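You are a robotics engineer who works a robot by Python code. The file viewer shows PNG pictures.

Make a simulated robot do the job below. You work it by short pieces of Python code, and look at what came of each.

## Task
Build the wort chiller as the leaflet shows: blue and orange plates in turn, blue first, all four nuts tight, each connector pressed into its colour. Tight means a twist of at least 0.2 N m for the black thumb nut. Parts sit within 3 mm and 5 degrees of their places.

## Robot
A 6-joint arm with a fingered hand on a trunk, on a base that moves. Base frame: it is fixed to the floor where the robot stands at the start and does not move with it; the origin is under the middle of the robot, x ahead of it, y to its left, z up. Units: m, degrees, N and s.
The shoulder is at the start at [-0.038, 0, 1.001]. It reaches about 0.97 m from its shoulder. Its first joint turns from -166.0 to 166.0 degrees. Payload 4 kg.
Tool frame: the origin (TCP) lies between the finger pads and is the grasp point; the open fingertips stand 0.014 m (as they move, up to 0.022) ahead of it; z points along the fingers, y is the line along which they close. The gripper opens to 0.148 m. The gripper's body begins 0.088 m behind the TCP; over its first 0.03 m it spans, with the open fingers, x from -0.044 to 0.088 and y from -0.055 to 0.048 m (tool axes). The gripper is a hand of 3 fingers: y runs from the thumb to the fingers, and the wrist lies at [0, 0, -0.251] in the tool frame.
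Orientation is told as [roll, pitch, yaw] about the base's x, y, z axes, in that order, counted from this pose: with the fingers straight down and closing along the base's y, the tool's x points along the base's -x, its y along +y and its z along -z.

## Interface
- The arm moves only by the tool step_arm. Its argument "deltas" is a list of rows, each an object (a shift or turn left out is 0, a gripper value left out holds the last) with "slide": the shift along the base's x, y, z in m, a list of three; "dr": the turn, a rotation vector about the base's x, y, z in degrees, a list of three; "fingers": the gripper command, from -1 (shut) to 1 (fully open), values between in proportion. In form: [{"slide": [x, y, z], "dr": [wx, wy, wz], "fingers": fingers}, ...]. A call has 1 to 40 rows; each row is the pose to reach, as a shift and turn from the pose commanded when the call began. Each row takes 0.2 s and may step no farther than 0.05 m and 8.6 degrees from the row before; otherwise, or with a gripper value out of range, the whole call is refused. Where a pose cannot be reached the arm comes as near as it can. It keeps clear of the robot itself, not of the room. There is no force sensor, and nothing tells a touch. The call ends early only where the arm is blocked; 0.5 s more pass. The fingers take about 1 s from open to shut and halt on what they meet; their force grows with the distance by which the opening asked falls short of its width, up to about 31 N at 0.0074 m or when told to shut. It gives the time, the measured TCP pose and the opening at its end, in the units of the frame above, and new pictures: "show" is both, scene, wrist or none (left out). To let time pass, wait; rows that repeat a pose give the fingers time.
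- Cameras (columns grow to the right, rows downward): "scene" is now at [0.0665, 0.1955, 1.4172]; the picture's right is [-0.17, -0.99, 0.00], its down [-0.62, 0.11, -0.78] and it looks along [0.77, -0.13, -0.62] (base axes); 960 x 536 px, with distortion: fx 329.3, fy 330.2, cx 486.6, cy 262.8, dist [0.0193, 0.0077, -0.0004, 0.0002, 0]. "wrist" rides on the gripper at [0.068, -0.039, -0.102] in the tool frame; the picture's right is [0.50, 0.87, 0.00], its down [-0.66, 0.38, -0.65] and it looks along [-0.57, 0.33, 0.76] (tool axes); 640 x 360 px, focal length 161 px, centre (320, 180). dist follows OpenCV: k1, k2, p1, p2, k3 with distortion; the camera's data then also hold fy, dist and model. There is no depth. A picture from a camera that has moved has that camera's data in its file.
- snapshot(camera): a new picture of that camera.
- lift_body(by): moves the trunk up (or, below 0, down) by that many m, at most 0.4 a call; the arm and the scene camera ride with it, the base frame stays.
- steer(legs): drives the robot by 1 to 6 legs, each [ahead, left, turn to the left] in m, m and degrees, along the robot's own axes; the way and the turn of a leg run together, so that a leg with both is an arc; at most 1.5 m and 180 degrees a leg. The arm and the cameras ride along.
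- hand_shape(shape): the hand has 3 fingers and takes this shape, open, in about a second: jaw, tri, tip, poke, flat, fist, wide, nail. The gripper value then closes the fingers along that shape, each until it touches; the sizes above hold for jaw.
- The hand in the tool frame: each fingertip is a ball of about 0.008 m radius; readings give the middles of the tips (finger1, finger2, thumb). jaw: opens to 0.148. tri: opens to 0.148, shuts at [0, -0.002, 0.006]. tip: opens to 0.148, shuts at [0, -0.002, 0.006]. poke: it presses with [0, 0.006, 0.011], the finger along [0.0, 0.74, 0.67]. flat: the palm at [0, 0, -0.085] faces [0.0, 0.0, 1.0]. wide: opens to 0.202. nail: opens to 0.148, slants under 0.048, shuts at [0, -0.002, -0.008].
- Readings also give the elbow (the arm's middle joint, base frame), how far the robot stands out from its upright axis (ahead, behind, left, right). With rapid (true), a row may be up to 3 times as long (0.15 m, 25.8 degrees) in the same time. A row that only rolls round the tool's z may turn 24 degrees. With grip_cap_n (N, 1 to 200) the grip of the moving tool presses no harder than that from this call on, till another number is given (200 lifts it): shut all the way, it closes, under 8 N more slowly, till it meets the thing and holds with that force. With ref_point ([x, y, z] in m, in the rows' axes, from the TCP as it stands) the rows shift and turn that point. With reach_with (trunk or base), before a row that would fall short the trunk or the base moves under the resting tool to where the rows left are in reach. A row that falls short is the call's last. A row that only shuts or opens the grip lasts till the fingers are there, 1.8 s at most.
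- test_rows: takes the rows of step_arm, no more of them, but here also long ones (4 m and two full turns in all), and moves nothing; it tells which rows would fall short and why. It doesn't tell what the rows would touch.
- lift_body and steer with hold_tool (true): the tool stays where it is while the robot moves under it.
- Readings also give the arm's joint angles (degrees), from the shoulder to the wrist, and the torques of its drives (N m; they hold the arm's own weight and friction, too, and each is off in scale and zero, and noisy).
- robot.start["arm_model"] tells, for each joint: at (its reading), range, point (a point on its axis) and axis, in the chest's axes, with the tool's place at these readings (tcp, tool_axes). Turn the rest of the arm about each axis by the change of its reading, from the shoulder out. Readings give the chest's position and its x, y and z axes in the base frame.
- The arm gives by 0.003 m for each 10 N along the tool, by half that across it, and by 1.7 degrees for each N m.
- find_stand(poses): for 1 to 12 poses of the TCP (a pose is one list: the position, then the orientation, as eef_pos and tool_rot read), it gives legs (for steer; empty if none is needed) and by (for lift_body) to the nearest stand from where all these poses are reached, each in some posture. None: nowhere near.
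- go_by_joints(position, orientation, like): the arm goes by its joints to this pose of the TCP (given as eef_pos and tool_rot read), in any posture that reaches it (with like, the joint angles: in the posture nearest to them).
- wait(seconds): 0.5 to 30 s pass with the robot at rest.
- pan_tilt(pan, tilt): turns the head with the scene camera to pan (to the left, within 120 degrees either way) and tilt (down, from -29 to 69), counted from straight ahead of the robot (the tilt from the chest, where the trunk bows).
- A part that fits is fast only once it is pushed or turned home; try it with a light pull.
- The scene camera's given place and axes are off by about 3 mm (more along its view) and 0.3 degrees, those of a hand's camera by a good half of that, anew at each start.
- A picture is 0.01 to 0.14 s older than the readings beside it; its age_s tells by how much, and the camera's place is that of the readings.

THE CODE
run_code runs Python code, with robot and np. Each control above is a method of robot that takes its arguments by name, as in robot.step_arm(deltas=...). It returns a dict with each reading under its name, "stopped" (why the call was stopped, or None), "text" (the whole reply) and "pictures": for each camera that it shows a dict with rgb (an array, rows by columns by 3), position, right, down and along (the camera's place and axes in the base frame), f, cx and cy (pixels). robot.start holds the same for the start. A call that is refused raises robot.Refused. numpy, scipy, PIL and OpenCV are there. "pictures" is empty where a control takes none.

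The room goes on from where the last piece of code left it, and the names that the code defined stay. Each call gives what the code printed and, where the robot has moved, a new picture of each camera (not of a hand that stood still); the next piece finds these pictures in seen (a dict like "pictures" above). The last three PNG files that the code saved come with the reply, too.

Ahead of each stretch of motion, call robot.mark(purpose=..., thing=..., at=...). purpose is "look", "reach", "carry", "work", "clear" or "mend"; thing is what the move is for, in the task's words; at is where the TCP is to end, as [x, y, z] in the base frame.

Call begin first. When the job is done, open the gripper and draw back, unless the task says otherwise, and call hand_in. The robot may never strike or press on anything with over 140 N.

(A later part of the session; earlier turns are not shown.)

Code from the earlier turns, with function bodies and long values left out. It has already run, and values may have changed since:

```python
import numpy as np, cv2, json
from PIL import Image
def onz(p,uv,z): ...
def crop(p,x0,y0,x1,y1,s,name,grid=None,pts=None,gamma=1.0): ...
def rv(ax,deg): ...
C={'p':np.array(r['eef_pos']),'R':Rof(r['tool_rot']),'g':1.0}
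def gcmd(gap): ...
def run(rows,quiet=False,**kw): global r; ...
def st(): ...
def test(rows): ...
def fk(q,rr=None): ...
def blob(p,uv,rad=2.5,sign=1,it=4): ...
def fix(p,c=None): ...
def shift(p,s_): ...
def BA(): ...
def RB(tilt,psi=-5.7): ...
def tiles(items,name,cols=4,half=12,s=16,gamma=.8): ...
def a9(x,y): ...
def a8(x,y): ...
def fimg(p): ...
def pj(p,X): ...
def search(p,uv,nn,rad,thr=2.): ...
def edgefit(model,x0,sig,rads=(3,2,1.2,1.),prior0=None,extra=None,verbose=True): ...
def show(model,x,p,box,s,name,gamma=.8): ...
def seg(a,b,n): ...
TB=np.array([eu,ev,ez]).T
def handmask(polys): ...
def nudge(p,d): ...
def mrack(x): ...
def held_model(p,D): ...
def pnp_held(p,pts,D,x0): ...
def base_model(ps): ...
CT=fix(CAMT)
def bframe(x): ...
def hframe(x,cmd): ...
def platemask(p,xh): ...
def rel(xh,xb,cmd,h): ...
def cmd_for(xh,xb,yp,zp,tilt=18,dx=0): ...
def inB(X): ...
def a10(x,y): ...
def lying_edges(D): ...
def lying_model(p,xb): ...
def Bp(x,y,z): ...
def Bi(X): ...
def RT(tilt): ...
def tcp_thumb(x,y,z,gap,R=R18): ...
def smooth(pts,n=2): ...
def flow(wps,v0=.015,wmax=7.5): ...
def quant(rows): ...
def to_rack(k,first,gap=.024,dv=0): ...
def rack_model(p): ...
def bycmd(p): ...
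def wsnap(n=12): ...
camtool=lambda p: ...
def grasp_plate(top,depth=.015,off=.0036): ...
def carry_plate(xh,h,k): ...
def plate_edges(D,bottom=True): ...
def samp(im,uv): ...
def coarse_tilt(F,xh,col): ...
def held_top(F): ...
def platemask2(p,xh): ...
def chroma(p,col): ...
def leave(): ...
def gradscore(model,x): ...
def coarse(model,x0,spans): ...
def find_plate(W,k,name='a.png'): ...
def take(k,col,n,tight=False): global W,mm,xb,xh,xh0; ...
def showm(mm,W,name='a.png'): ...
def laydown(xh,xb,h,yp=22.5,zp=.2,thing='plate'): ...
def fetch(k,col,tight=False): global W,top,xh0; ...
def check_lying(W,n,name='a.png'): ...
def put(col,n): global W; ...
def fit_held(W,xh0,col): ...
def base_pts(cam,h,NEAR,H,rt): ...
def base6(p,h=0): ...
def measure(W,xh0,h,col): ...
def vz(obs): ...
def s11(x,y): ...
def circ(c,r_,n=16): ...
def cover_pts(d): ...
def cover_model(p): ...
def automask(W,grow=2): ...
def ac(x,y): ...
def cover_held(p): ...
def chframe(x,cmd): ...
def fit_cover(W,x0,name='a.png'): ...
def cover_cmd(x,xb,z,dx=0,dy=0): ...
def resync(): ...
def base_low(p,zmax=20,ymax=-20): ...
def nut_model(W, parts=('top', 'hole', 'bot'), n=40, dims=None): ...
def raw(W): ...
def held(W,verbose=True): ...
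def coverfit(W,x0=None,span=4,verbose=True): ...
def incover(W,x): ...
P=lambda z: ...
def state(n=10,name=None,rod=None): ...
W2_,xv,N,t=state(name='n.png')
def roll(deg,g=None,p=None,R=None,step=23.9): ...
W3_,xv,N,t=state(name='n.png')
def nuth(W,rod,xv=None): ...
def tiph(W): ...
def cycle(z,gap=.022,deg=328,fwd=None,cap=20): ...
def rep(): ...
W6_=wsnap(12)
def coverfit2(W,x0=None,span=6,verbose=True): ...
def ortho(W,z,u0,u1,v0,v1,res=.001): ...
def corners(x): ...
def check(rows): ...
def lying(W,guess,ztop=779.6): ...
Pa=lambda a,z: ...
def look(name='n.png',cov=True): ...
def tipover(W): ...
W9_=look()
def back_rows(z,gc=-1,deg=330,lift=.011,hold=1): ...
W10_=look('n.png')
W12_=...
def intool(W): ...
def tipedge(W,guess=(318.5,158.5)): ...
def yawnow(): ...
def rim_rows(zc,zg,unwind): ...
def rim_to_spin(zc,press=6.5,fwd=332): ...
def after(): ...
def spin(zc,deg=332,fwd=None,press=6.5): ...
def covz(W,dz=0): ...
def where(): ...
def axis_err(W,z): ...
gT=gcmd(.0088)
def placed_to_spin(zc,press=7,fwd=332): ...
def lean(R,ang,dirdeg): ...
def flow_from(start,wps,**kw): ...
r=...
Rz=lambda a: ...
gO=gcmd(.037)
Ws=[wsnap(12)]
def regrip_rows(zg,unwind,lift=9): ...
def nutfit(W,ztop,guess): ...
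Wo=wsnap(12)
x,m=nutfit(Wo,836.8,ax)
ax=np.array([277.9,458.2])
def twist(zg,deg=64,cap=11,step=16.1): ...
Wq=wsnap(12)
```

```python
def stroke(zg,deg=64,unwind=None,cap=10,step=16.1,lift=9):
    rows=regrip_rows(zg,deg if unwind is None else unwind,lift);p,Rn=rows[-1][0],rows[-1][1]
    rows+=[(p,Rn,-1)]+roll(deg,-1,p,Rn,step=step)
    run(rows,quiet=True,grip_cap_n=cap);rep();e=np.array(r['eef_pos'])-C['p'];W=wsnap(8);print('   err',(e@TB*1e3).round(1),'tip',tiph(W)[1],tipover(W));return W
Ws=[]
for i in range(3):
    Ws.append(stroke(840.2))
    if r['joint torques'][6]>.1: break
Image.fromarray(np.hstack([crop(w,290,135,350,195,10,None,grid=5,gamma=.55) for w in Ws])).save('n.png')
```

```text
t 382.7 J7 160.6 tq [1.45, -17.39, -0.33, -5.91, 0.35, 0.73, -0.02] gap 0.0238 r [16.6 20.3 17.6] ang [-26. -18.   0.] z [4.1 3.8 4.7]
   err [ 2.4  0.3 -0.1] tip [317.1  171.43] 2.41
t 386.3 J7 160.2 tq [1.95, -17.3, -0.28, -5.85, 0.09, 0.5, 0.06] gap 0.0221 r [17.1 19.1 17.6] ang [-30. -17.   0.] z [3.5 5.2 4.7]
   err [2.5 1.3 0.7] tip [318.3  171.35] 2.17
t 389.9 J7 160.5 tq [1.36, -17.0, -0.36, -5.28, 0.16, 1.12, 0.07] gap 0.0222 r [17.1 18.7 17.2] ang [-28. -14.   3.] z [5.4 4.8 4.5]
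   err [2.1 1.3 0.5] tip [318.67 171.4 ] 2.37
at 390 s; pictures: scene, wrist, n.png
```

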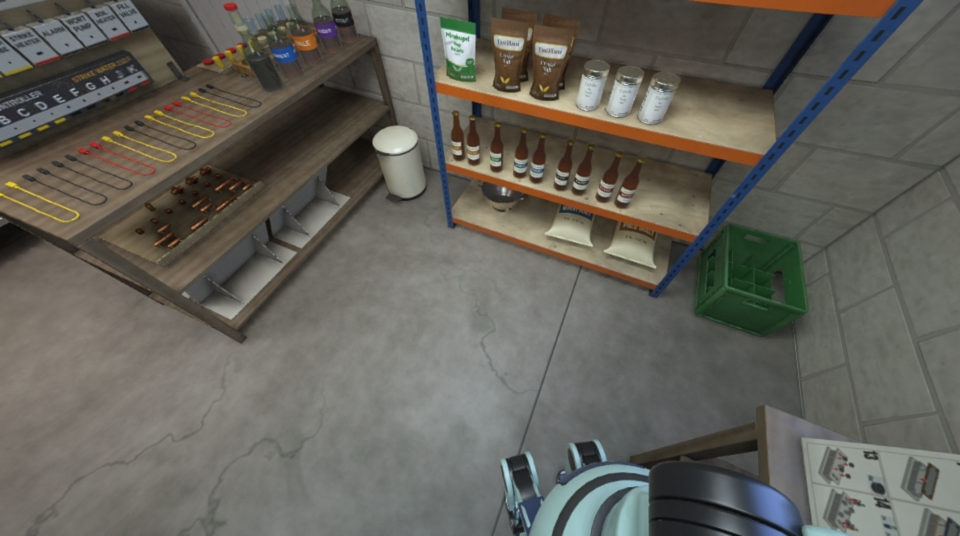

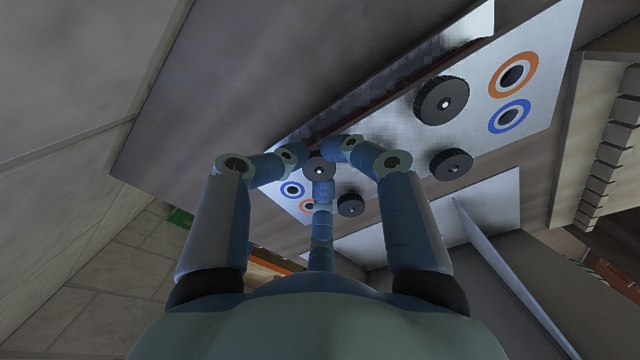

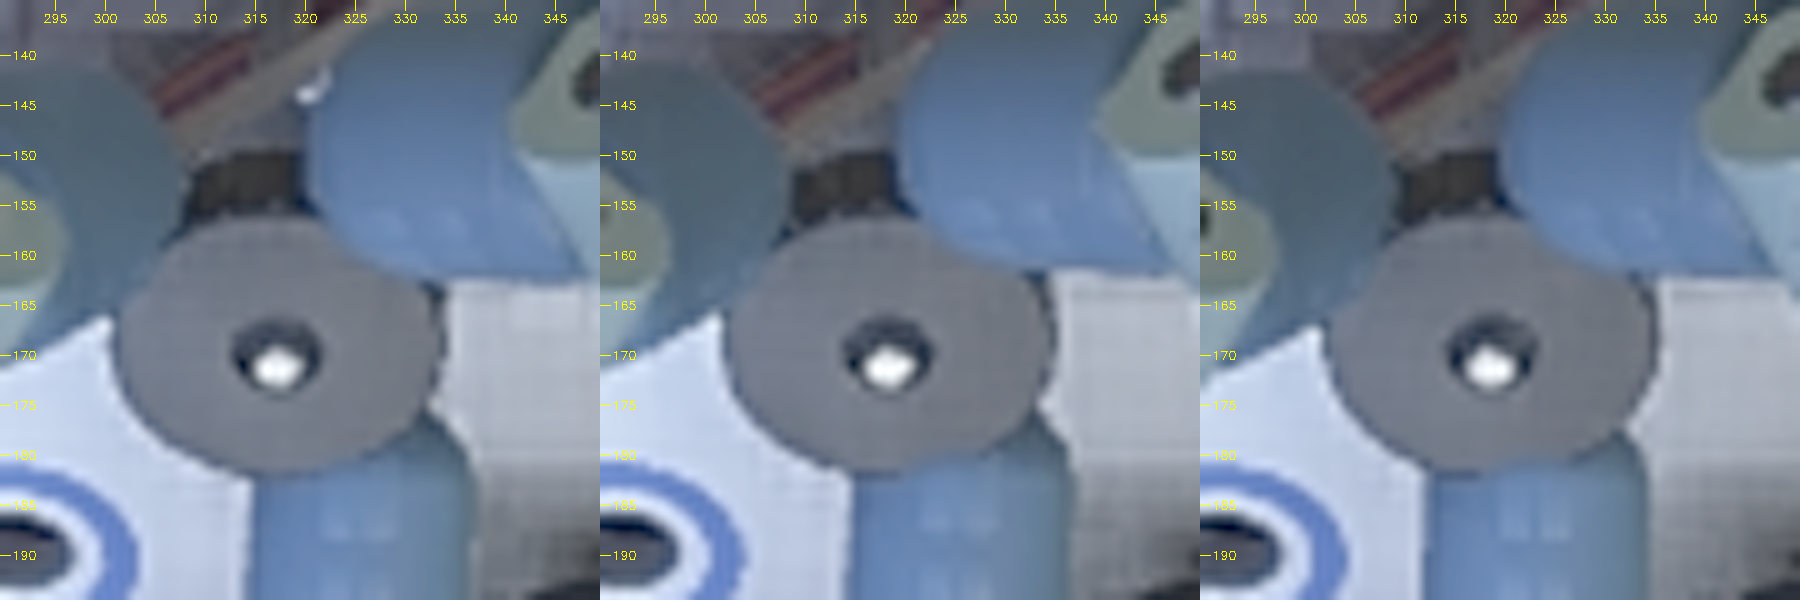

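```python
rows=regrip_rows(840.3,64);p,Rn=rows[-1][0],rows[-1][1]
run(rows+[(p,Rn,-1)],quiet=True,grip_cap_n=200);rep();Ws=[wsnap(8)]
for dg in (32,):
    run(roll(dg,step=16.1),quiet=True);rep();e=np.array(r['eef_pos'])-C['p'];Ws.append(wsnap(8));print('   err',(e@TB*1e3).round(1))
Image.fromarray(np.hstack([crop(w,280,130,360,200,11,None,grid=5,gamma=.55) for w in Ws])).save('n.png')
```

```text
t 393.2 J7 96.8 tq [2.97, -18.21, -0.34, -6.53, -0.16, -0.26, -0.01] gap 0.0241 r [20.2 16.2 17.6] ang [-2. -0.  1.] z [4.8 5.3 5.6]
t 394.1 J7 128.7 tq [4.92, -18.45, -0.31, -7.13, -0.69, -0.44, 0.06] gap 0.0241 r [18.5 16.1 18. ] ang [-15. -13.  -1.] z [3.8 3.7 4.3]
   err [ 0.2 -1.4 -0.3]
at 394 s; pictures: scene, wrist, n.png
```

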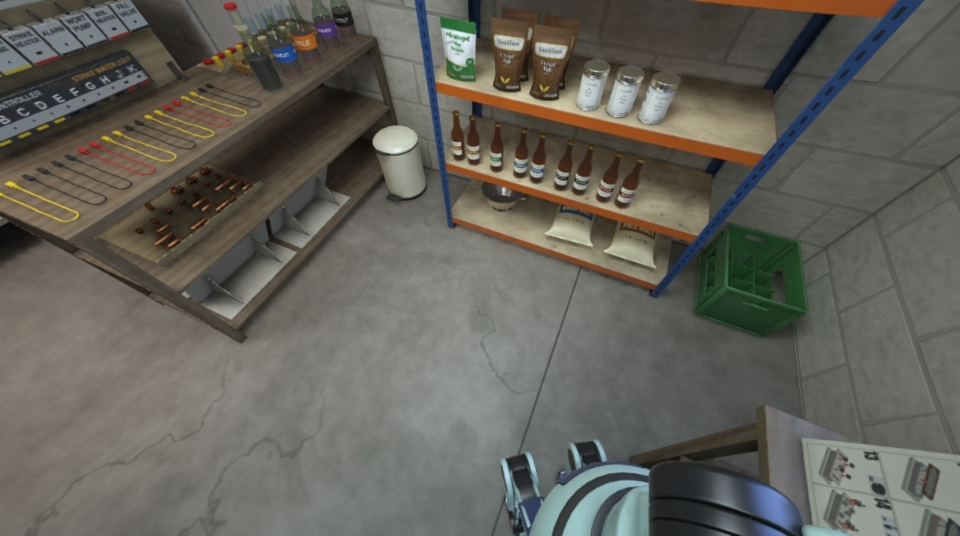

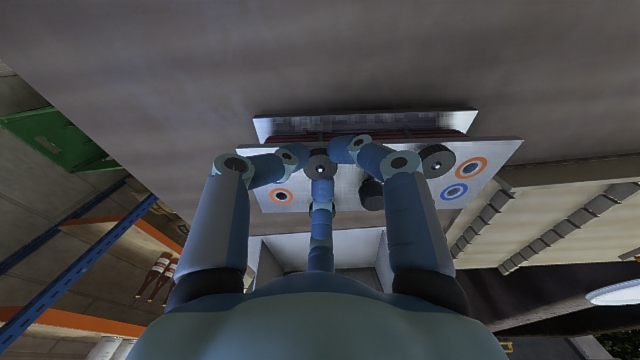

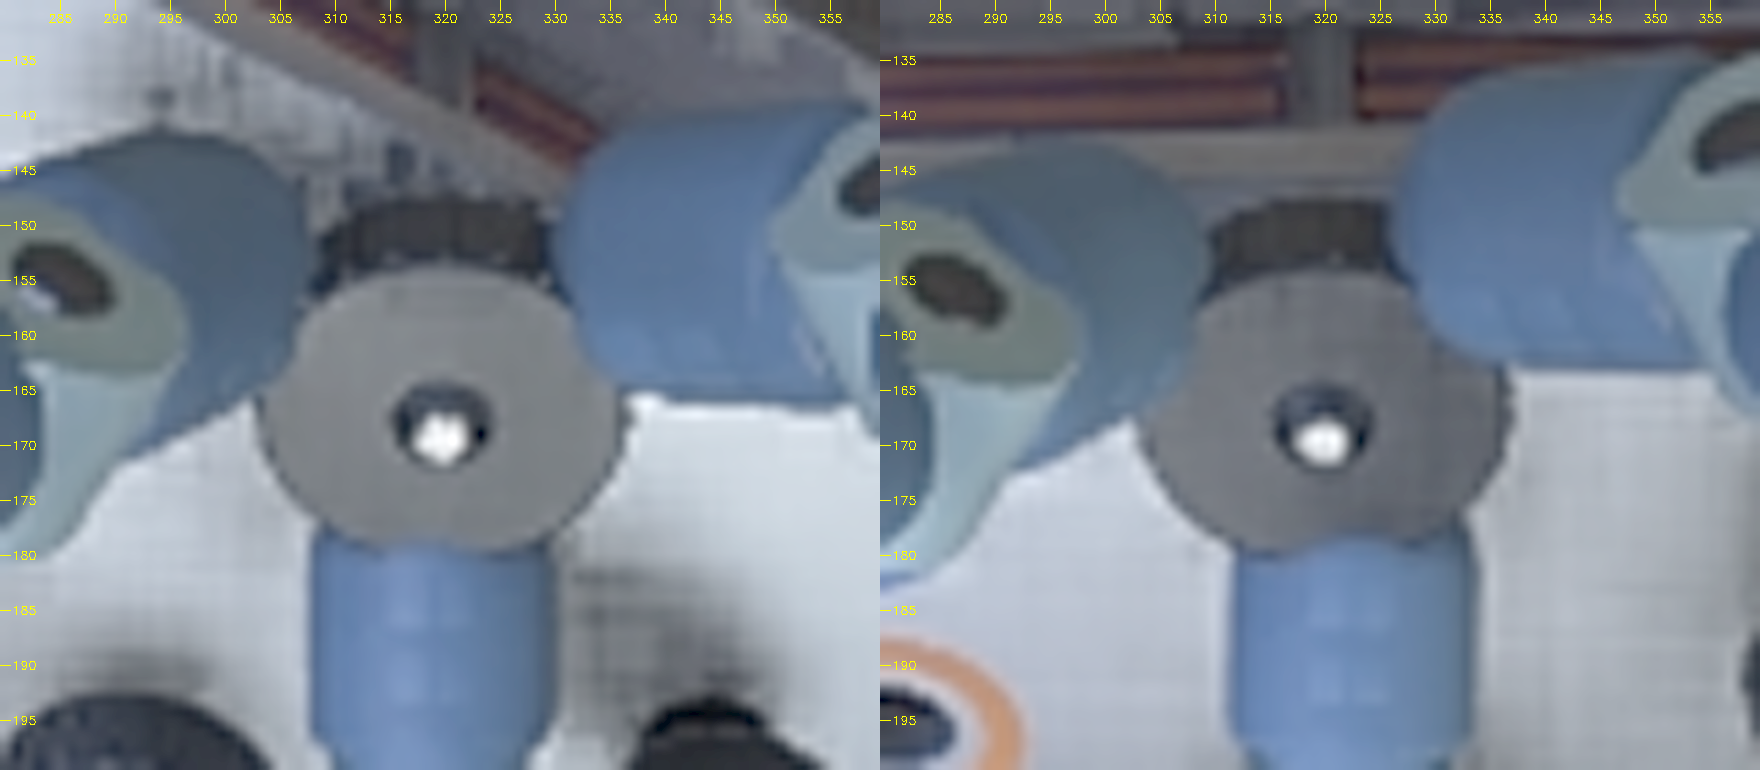

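```python
Ws=[]
for dg in (18,18):
    run(roll(dg,step=18.1),quiet=True);rep();e=np.array(r['eef_pos'])-C['p'];Ws.append(wsnap(8));print('   err',(e@TB*1e3).round(1))
Image.fromarray(np.hstack([crop(w,280,130,360,200,11,None,grid=5,gamma=.55) for w in Ws])).save('n.png')
```

```text
t 394.9 J7 146.5 tq [3.76, -17.58, -0.39, -5.91, -0.49, 0.68, 0.09] gap 0.0241 r [18.3 16.  18. ] ang [-8. -5. -1.] z [3.7 5.  4.3]
   err [ 1.4 -0.8 -1.3]
t 395.6 J7 164.7 tq [2.13, -17.57, -0.31, -5.62, 0.15, 0.73, 0.05] gap 0.0241 r [17.  17.4 18. ] ang [ 4.  4. -1.] z [4.  5.3 4.3]
   err [ 2.1  1.1 -1.1]
at 396 s; pictures: scene, wrist, n.png
```

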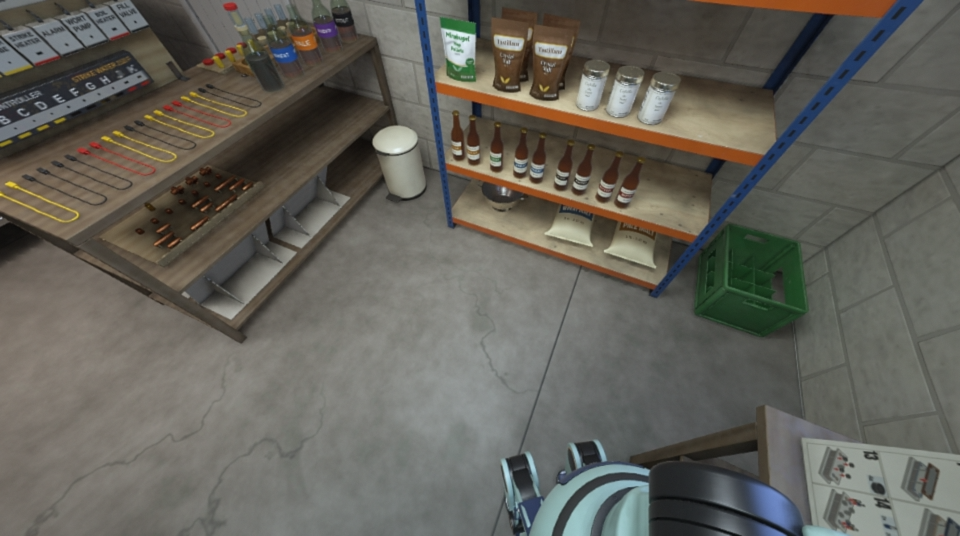

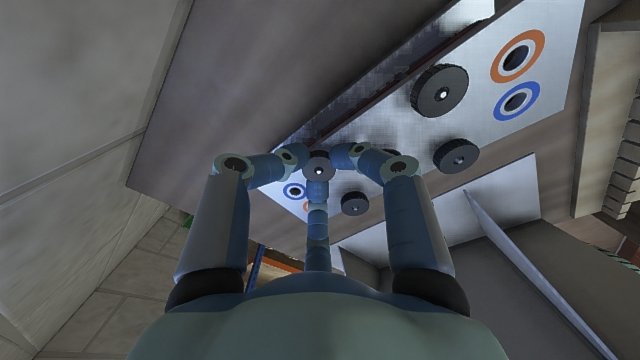

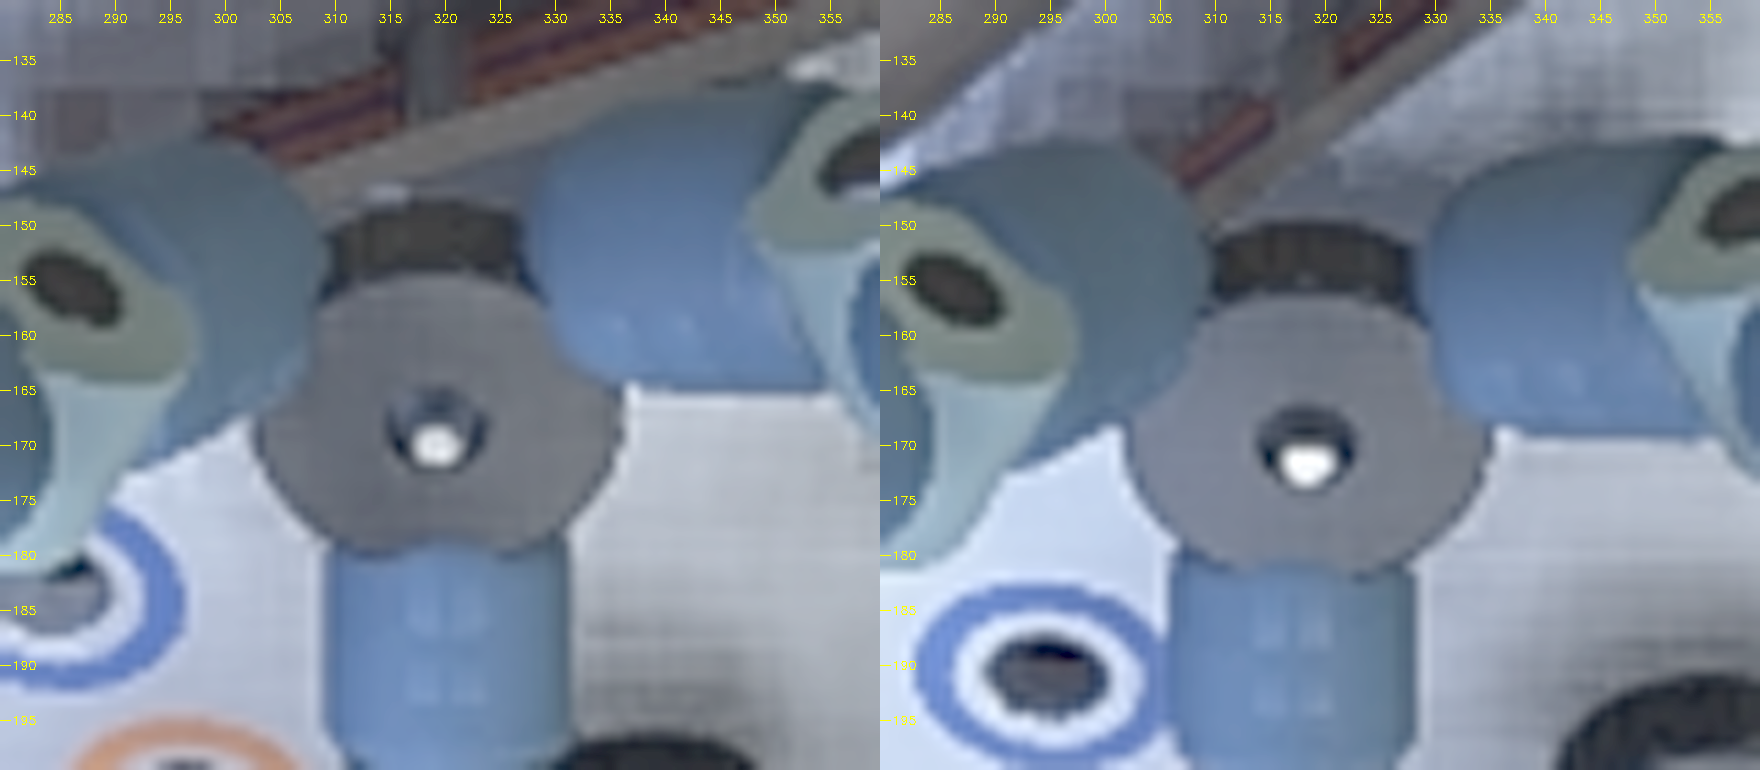

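```python
def holetip(W):
    g_=W['f32'].mean(2);tip=tiph(W)[1];x0,y0=tip
    ys=np.arange(y0-9,y0-2.5,.05);prof=np.mean([cv2.remap(g_,np.full((len(ys),1),x0+dx,np.float32),ys[:,None].astype(np.float32),cv2.INTER_CUBIC)[:,0] for dx in (-1,-.5,0,.5,1)],0)
    top=prof[:25].mean();i0=prof.argmin();lv=(top+prof[i0])/2;i=np.nonzero(prof[:i0]>lv)[0][-1]
    return round(y0-ys[i],2)
print([holetip(w) for w in (W2_,W3_,W6_,W9_,W10_,W12_,Wo,Wq,*Ws)])
def stroke(zg,deg=66,unwind=None,cap=200,step=16.6,lift=9):
    rows=regrip_rows(zg,deg if unwind is None else unwind,lift);p,Rn=rows[-1][0],rows[-1][1]
    rows+=[(p,Rn,-1)]+roll(deg,-1,p,Rn,step=step)
    run(rows,quiet=True,grip_cap_n=cap);rep();e=np.array(r['eef_pos'])-C['p'];W=wsnap(10)
    try: print('   err',(e@TB*1e3).round(1),'tip',tiph(W)[1],holetip(W))
    except Exception as ex: print('   err',(e@TB*1e3).round(1),ex)
    return W
Ws=[]
for i in range(2):
    Ws.append(stroke(840.3,unwind=68 if i==0 else None))
    if r['joint torques'][6]>.22: break
Image.fromarray(np.hstack([crop(w,285,135,355,195,12,None,grid=5,gamma=.55) for w in Ws])).save('n.png')
```

```text
[np.float64(3.2), np.float64(3.4), np.float64(4.7), np.float64(3.6), np.float64(3.4), np.float64(3.9), np.float64(5.05), np.float64(5.1), np.float64(5.3), np.float64(5.25)]
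t 399.4 J7 162.9 tq [3.87, -18.64, -0.33, -6.63, -0.46, -0.46, 0.07] gap 0.0227 r [17.8 17.  17.1] ang [ -4. -16.   2.] z [3.6 4.1 5.4]
   err [ 1.3 -0.4 -1.5] tip [318.88 169.59] 5.45
t 403.6 J7 162.6 tq [5.18, -18.83, -0.35, -5.49, -1.0, 0.96, 0.13] gap 0.0218 r [18.4 17.7 16. ] ang [-43. -31.  -1.] z [3.  4.4 3.6]
   err [-1.3  1.2 -1.6] tip [320.98 170.04] 5.3
at 404 s; pictures: scene, wrist, n.png
```

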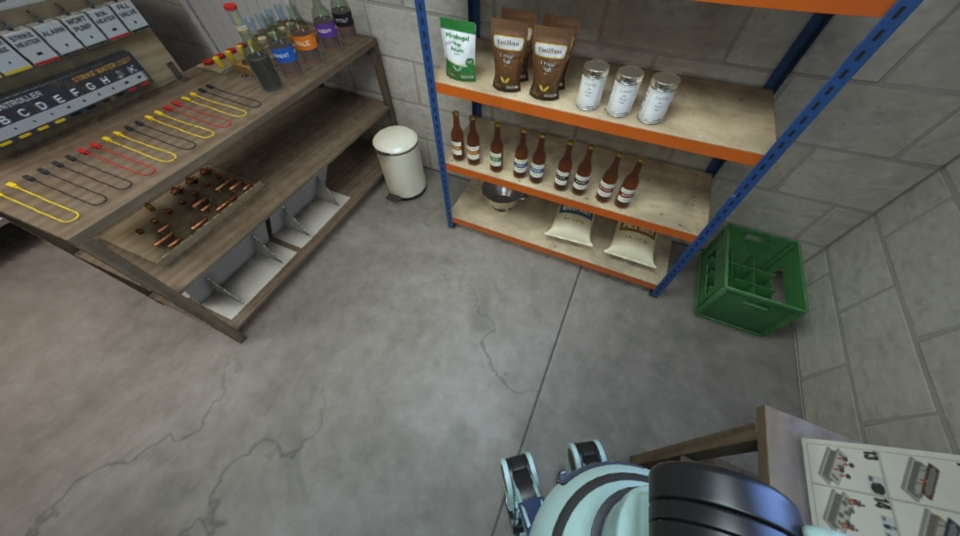

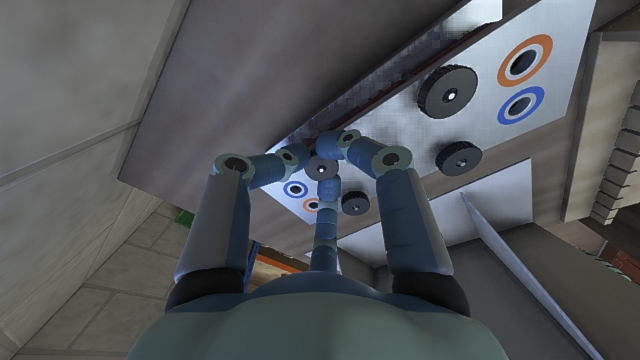

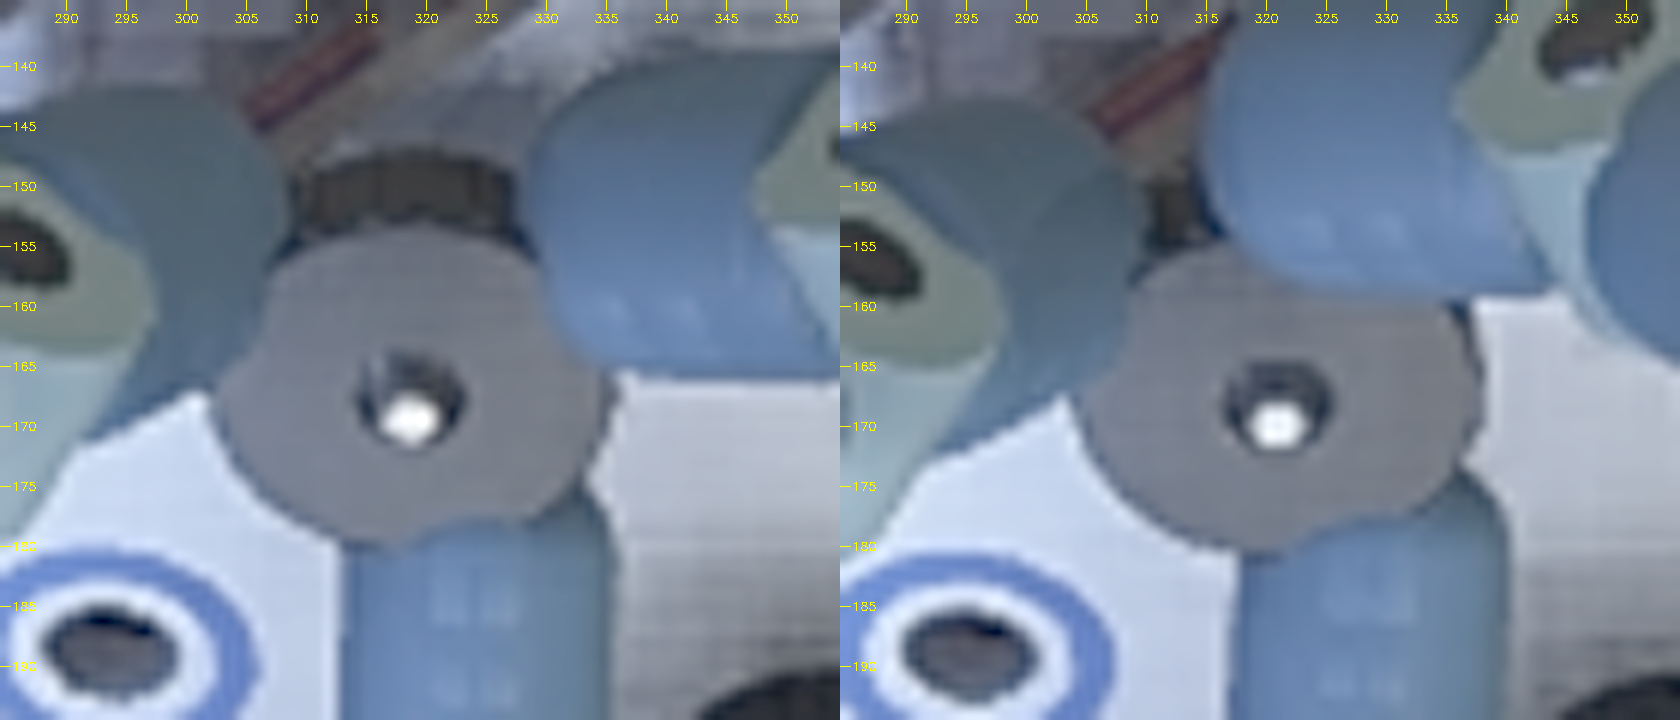

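```python
def wrench():
    """force on the hand (table axes, N), from the drives' torques less their unloaded values"""
    q=np.array(r['joint angles'],float);p,R_,_=fk(q);J=[]
    for i in (0,1,3,4,5):
        dq=q.copy();dq[i]+=.01;J.append((fk(dq)[0]-p)/np.radians(.01))
    d=(np.array(r['joint torques'])-TQ0)[[0,1,3,4,5]];w=np.array([1/.3,1/.4,1/.3,1/.08,1/.1])
    F=-np.linalg.lstsq(np.array(J)*w[:,None],d*w,rcond=None)[0];return F@TB
def thumb_rows(zg,a,deg,ramp=True,step=8.5):
    R0_=C['R'];n=int(np.ceil(deg/step));rows=[]
    if ramp: rows.append((P(zg)+R0_@[0,a*.7e-3,0],R0_,-1))
    for i in range(n):
        R_=R0_@rv([0,0,1],deg*(i+1)/n);rows.append((P(zg)+R_@[0,a*1e-3,0],R_,-1))
    return rows
def report():
    rep();F=wrench();W=wsnap(10);tip=tiph(W)[1];Rt=C['R']
    X=onz(CT,tip,.0015);off=(Rt@[X[0],X[1],0])@TB      # rod from tool axis
    Tj=r['joint torques'][6]+.08;corr=-(off[0]*F[1]-off[1]*F[0])
    print('   F',F.round(1),'err',((np.array(r['eef_pos'])-P(0))@TB*1e3).round(1),'nut in tool',(X[:2]*1e3).round(1),'J7',round(Tj,2),'nut torque',round(Tj+corr,2));return W
run(regrip_rows(840.0,66),quiet=True);TQ0=np.array(r['joint torques']);print(TQ0);TQ0[6]=-.08
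run([(C['p'],C['R'],-1)],quiet=True,grip_cap_n=14);rep()
run(thumb_rows(840,11,25.5),quiet=True);Ws=[report()]
if r['joint torques'][6]<.3:
    run(thumb_rows(840,11,25.5,False),quiet=True);Ws.append(report())
Image.fromarray(np.hstack([crop(w,285,135,355,195,12,None,grid=5,gamma=.55) for w in Ws])).save('n.png')
```

```text
[  2.04 -16.57  -0.28  -5.91   0.04  -0.25  -0.11]
t 406.6 J7 96.7 tq [2.9, -16.52, -0.32, -4.95, -0.25, -0.07, -0.14] gap 0.0199 r [20.4 19.8 18.6] ang [-0. -1. -1.] z [5.6 6.  7.1]
t 407.9 J7 120.3 tq [9.56, -14.82, -0.35, -2.69, -2.77, 1.17, 0.14] gap 0.0208 r [18.5 13.8 22.7] ang [-14.   1.   1.] z [5.8 4.1 6.5]
   F [-12.    6.   -0.7] err [  5.   -3.5 841.3] nut in tool [ 2.9 -4.5] J7 0.22 nut torque 0.18
t 408.9 J7 146.0 tq [6.86, -14.17, -0.36, -1.78, -1.9, 2.6, 0.08] gap 0.0209 r [16.5 14.4 23. ] ang [-8.  8.  2.] z [5.1 3.6 7. ]
   F [-8.4 11.5 -1.6] err [  3.4  -4.6 841.5] nut in tool [1.5 8.7] J7 0.16 nut torque 0.14
at 409 s; pictures: scene, wrist, n.png
```

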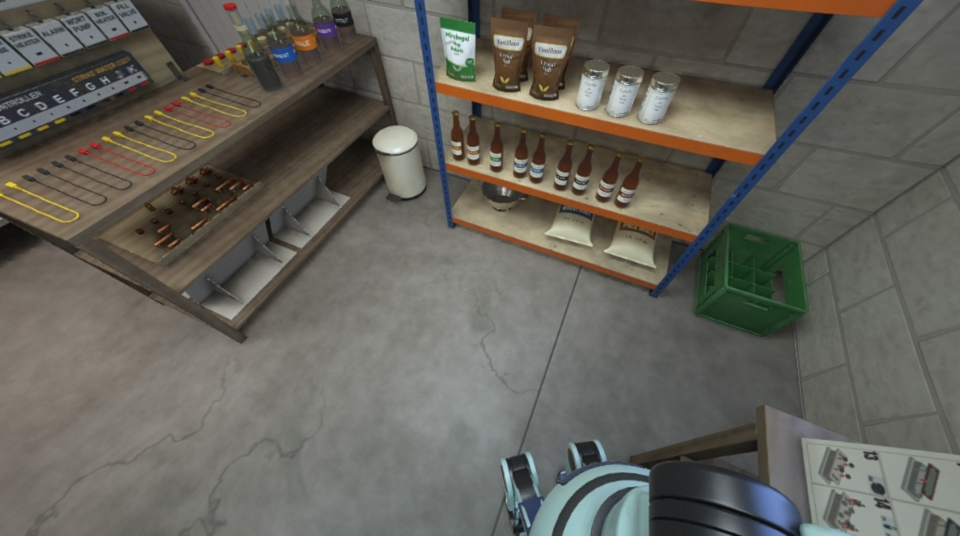

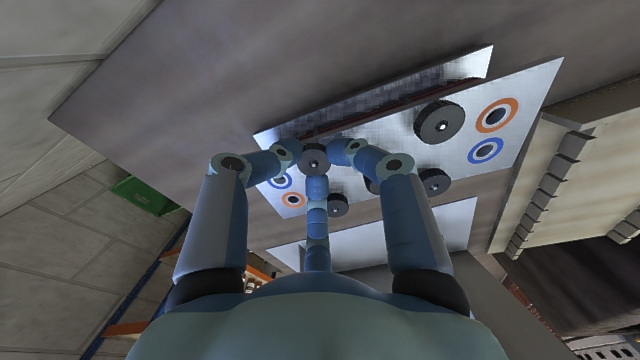

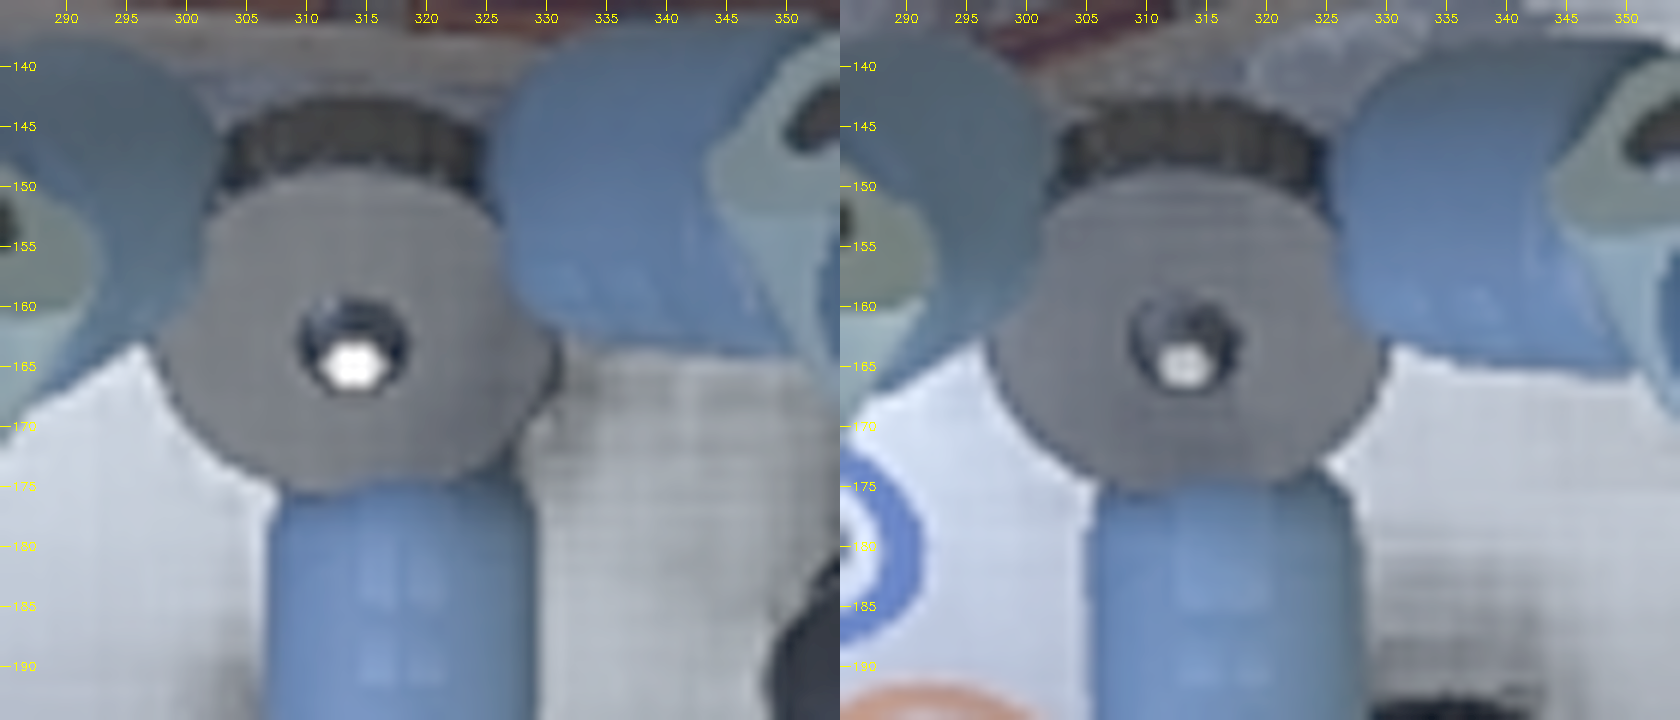

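```python
def findtip(W,c=(317,167),rad=11):
    g_=W['f32'].mean(2);best=None;b=cv2.GaussianBlur(g_,(0,0),1.);an=np.arange(16)*np.pi/8
    for y in range(c[1]-rad,c[1]+rad+1):
        for x in range(c[0]-rad,c[0]+rad+1):
            ring=b[(y-1.5+7*np.sin(an)).round().astype(int),(x+8*np.cos(an)).round().astype(int)];hole=min(b[y-2,x-3]+b[y-2,x+3],b[y-1,x-3]+b[y-1,x+3],b[y-1,x-4]+b[y-1,x+4])/2
            sc=(b[y,x]-hole)+.5*(np.median(ring)-hole)-3*ring.std()
            if best is None or sc>best[0]: best=(sc,x,y)
    _,ix,iy=best;pa=g_[iy-3:iy+4,ix-3:ix+4];w=np.clip(pa-(pa.max()+np.median(g_[iy-8:iy+9,ix-8:ix+9]))/2,0,None);yy,xx=np.mgrid[-3:4,-3:4]
    return np.array([ix+(w*xx).sum()/w.sum(),iy+(w*yy).sum()/w.sum()])
def holetip(W,tip=None):
    g_=W['f32'].mean(2);x0,y0=findtip(W) if tip is None else tip
    ys=np.arange(y0-10,y0-3.5,.05);prof=np.mean([cv2.remap(g_,np.full((len(ys),1),x0+dx,np.float32),ys[:,None].astype(np.float32),cv2.INTER_CUBIC)[:,0] for dx in (-1,-.5,0,.5,1)],0)
    top=prof[:25].mean();i0=prof.argmin();lv=(top+prof[i0])/2;i=np.nonzero(prof[:i0]>lv)[0][-1]
    return round(y0-ys[i],2)
def report():
    rep();F=wrench();W=wsnap(10);tip=findtip(W);Rt=C['R']
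    X=onz(CT,tip,.0015)-[.0005,.0009,0];off=(Rt@[X[0],X[1],0])@TB
    Tj=r['joint torques'][6]+.08;corr=-(off[0]*F[1]-off[1]*F[0])
    try: ht=holetip(W,tip)
    except Exception: ht=None
    W['T']=Tj+corr
    print('   F',F.round(1),'nut in tool',(X[:2]*1e3).round(1),'J7',round(Tj,2),'nut torque',round(Tj+corr,2),'hole-tip',ht);return W
print([(findtip(w).round(1),holetip(w)) for w in Ws])
def pstroke(zg,a=11,deg=64,unwind=None,cap=14,lift=9):
    """one tightening stroke with the thumb pressed in"""
    p0,R0_=C['p'],C['R'];unwind=deg if unwind is None else unwind;up=P(zg+lift);e=8.5;pc=P(zg)
    rows=[]
    if np.linalg.norm((p0-pc)[:2])>.003: rows.append((pc,R0_,C['g']))
    rows+=[(rows[-1][0] if rows else p0,R0_,gO),(up,R0_@rv([0,0,1],-e),gO)]
    rows+=roll(-(unwind-e),gO,up,rows[-1][1],step=23.95);Rn=R0_@rv([0,0,1],-unwind)
    rows+=[(P(zg+3.5),Rn,gO),(pc,Rn,gO),(pc,Rn,-1),(pc+Rn@[0,a*.8e-3,0],Rn,-1)]
    n=int(np.ceil(deg/8.5))
    for i in range(n):
        R_=Rn@rv([0,0,1],deg*(i+1)/n);rows.append((pc+R_@[0,a*1e-3,0],R_,-1))
    run(rows,quiet=True,grip_cap_n=cap);return report()
Ws=[pstroke(840,unwind=51)]
if Ws[-1]['T']<.27: Ws.append(pstroke(839.8))
Image.fromarray(np.hstack([crop(w,285,135,355,195,12,None,grid=5,gamma=.55) for w in Ws])).save('n.png')
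```

```text
[(array([314., 165.]), np.float64(5.55)), (array([313.2, 165.1]), np.float64(4.95))]
t 413.5 J7 159.7 tq [9.02, -16.92, -0.32, -5.73, -2.19, -0.23, 0.29] gap 0.0233 r [14.   8.2 26.4] ang [ 3.  1. -0.] z [5.3 4.3 6.4]
   F [-9.9  0.1 -2.1] nut in tool [ 5.4 -9.3] J7 0.37 nut torque 0.27 hole-tip 5.35
t 418.4 J7 159.0 tq [8.9, -15.83, -0.29, -5.8, -2.1, -0.4, 0.41] gap 0.0222 r [12.7  5.5 26.9] ang [ -1. -52.  -1.] z [3.9 4.3 5.9]
   F [-9.7 -0.7 -0.6] nut in tool [  6.2 -10.9] J7 0.49 nut torque 0.37 hole-tip 5.55
at 418 s; pictures: scene, wrist, n.png
```

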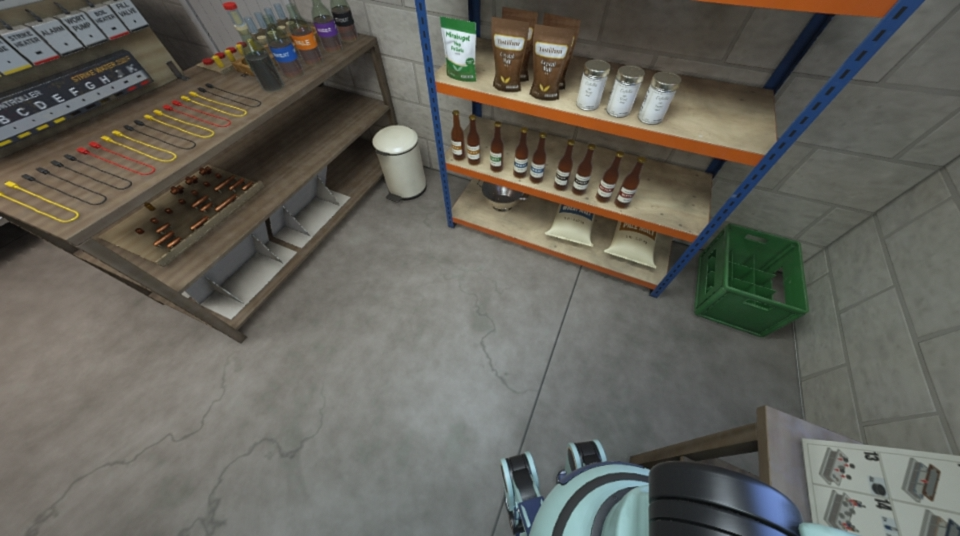

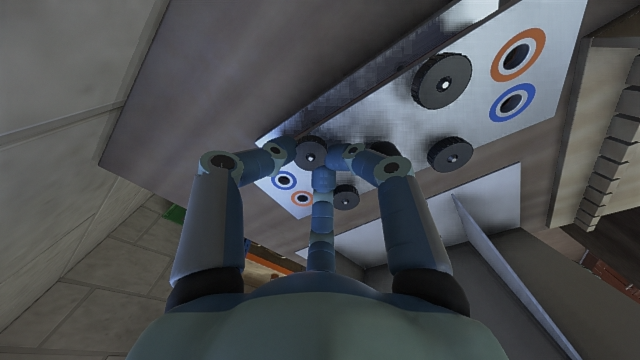

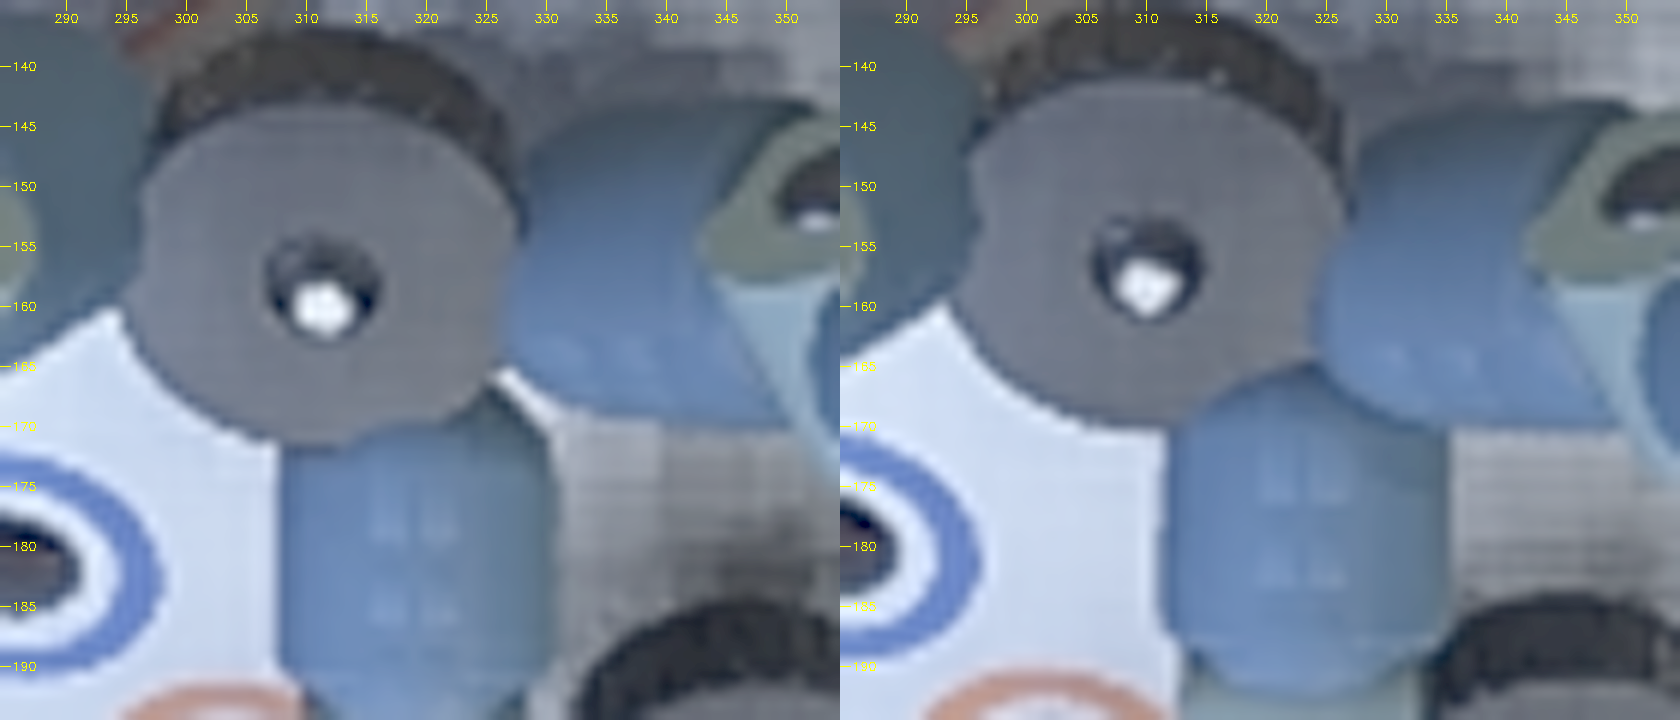

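```python
def take(zg,unwind,cap=14,lift=9):
    """let go, unwind, come down and close on the rim"""
    global TQ0
    p0,R0_=C['p'],C['R'];up=P(zg+lift);e=8.5;pc=P(zg);rows=[]
    if np.linalg.norm((p0-pc)[:2])>.003: rows.append((pc,R0_,C['g']))
    rows+=[(rows[-1][0] if rows else p0,R0_,gO),(up,R0_@rv([0,0,1],-e),gO)]
    rows+=roll(-(unwind-e),gO,up,rows[-1][1],step=23.95);Rn=R0_@rv([0,0,1],-unwind)
    rows+=[(P(zg+3.5),Rn,gO),(pc,Rn,gO),(pc,Rn,-1)]
    run(rows,quiet=True,grip_cap_n=cap);rep()
print(yawnow())
take(840,295-yawnow())
rows=thumb_rows(840,10,54);tt=test(rows);print(tt)
if 'every row' in tt:
    run(rows,quiet=True);Wr=report();_=crop(Wr,240,110,400,230,8,'n.png',grid=10,gamma=.6)
```

```text
109.99999999999997
t 422.6 J7 -24.2 tq [1.63, -17.14, -0.32, -5.7, 0.22, -0.15, -0.11] gap 0.0222 r [19.1 20.5 18.7] ang [2. 3. 0.] z [6.  7.4 6.4]
every row is in reach

t 424.7 J7 29.3 tq [6.13, -16.28, -0.35, -5.75, -1.25, -0.33, 0.11] gap 0.0216 r [13.3 16.5 21.8] ang [ 41. -16.   2.] z [2.4 4.7 7.2]
   F [-5.6 -0.4 -0.4] nut in tool [-1.5 -4.7] J7 0.19 nut torque 0.22 hole-tip 6.5
at 425 s; pictures: scene, wrist, n.png
```

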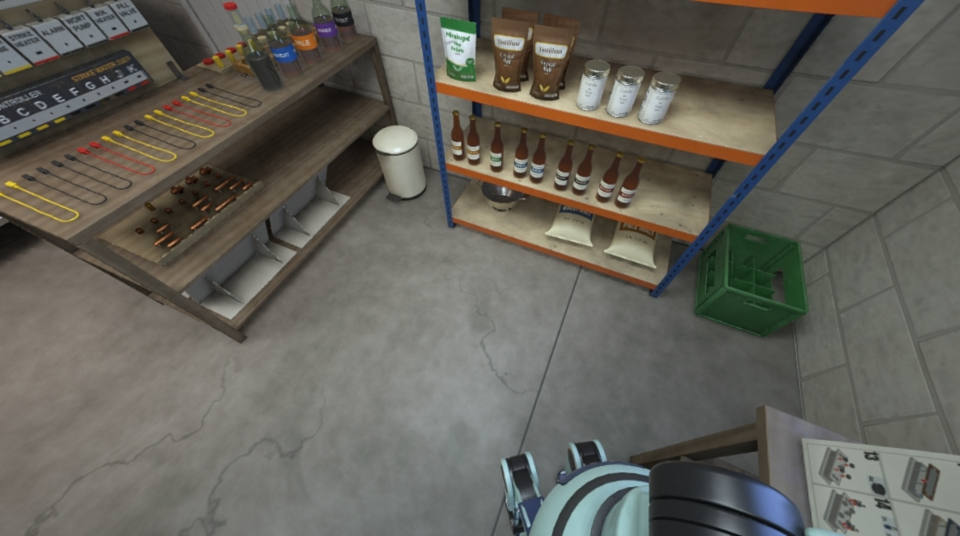

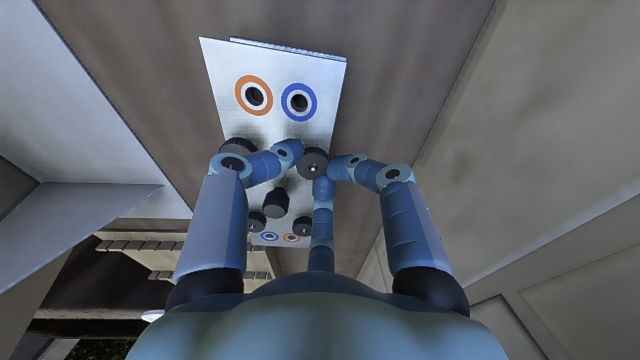

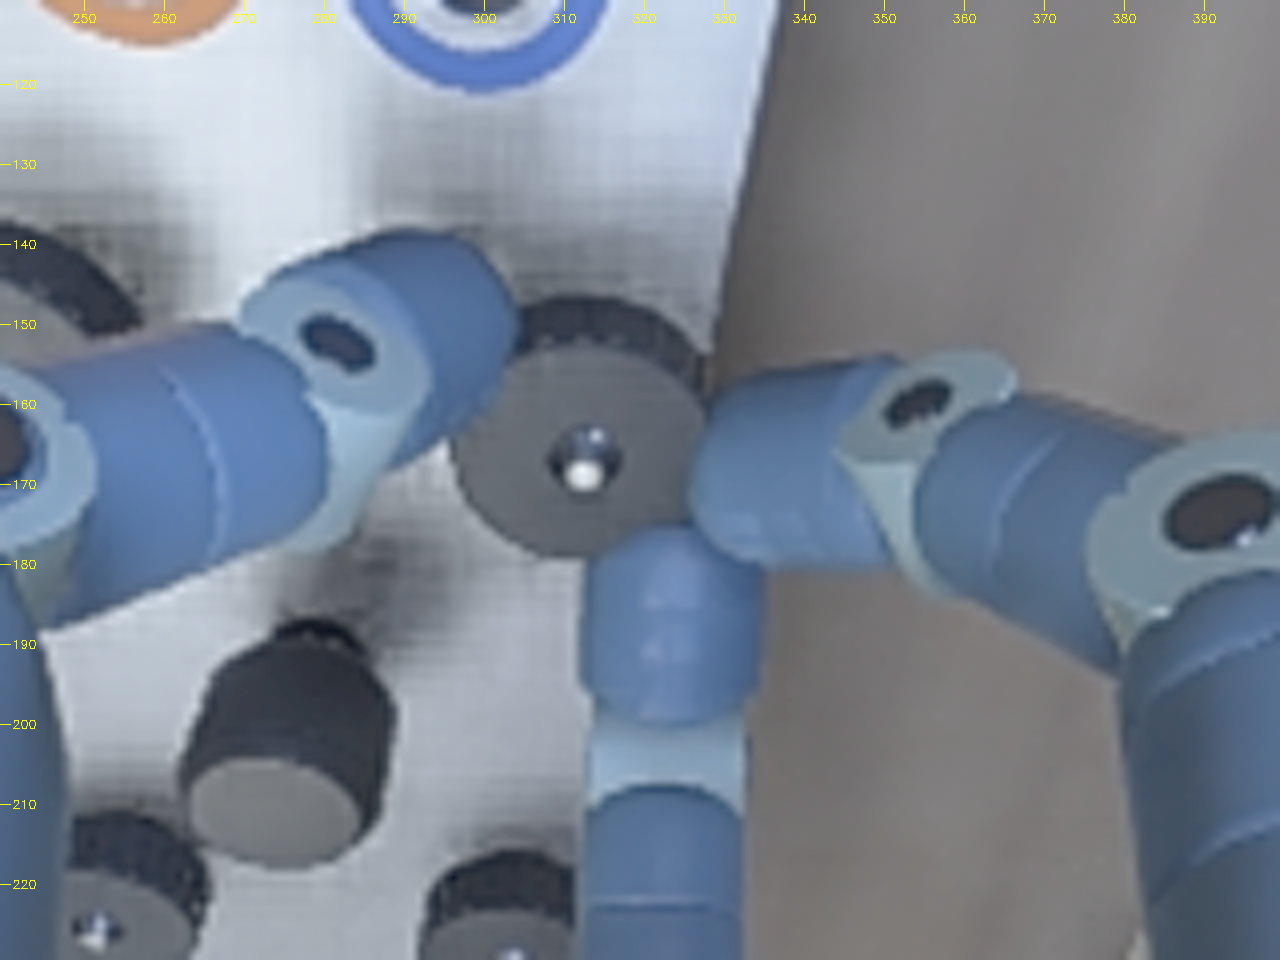

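```python
import inspect
print(r['text']); print(ax, TQ0, yawnow(), gO,gT)
```

```text
time: 424.7
eef_pos: [0.948, 0.0571, 0.8407]
tool_rot: [-0.1, 0.1, -71.8]
finger_gap: 0.0216
shape: jaw
fingertips: [[0.0044, 0.0125, 0.0024], [-0.0115, 0.0119, 0.0047], [0.0008, -0.0218, 0.0072]]
joint angles: [119.8, 78.8, 0.0, 32.6, 8.6, 73.3, 29.3]
joint torques: [6.13, -16.28, -0.35, -5.75, -1.25, -0.33, 0.11]
elbow: [0.7236, -0.1974, 1.153]
joints allow a turn about the tool's z of: [140.0, -200.0]
trunk travel left (down, up): [-0.24, 0.077]
robot x, y, heading: [0.4606, -0.4825, 170.2]
stands out: [0.26, 0.444, 0.346, 0.682]
chest position: [0.5201, -0.4949, 1.0937]
chest axes: [[-0.9726, 0.1689, -0.16], [-0.1711, -0.9853, -0.0001], [-0.1576, 0.0273, 0.9871]]
head pan, tilt: [-10.0, 55.0]
[277.9 458.2] [  2.04 -16.57  -0.28  -5.91   0.04  -0.25  -0.08] 241.00000000000003 -0.49932341001353175 -0.8809201623815968
at 425 s; pictures: none, as the robot has not moved
```

```python
from PIL import Image
S=robot.snapshot(camera='scene')['pictures']['scene'];W=wsnap(6)
Image.fromarray(S['rgb']).resize((1920,1072),Image.BICUBIC).save('s.png')
Image.fromarray(W['rgb']).resize((1600,900),Image.BICUBIC).save('w.png')
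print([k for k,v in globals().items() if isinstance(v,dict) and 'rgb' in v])
```

```text
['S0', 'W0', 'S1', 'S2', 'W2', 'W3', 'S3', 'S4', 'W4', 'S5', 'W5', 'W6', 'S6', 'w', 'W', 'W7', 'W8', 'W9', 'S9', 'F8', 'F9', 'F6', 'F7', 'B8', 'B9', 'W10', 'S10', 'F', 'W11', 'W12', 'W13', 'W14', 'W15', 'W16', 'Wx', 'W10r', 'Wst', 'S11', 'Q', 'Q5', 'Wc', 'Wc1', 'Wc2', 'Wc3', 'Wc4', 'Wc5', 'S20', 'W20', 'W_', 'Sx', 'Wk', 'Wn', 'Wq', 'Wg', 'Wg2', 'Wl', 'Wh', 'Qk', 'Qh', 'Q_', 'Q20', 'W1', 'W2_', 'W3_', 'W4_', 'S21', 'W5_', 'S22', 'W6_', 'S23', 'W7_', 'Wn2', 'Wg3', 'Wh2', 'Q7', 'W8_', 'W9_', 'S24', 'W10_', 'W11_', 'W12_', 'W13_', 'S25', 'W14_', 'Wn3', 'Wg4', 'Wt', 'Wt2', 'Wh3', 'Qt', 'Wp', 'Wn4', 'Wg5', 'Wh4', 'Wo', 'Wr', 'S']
at 425 s; pictures: s.png, w.png
```

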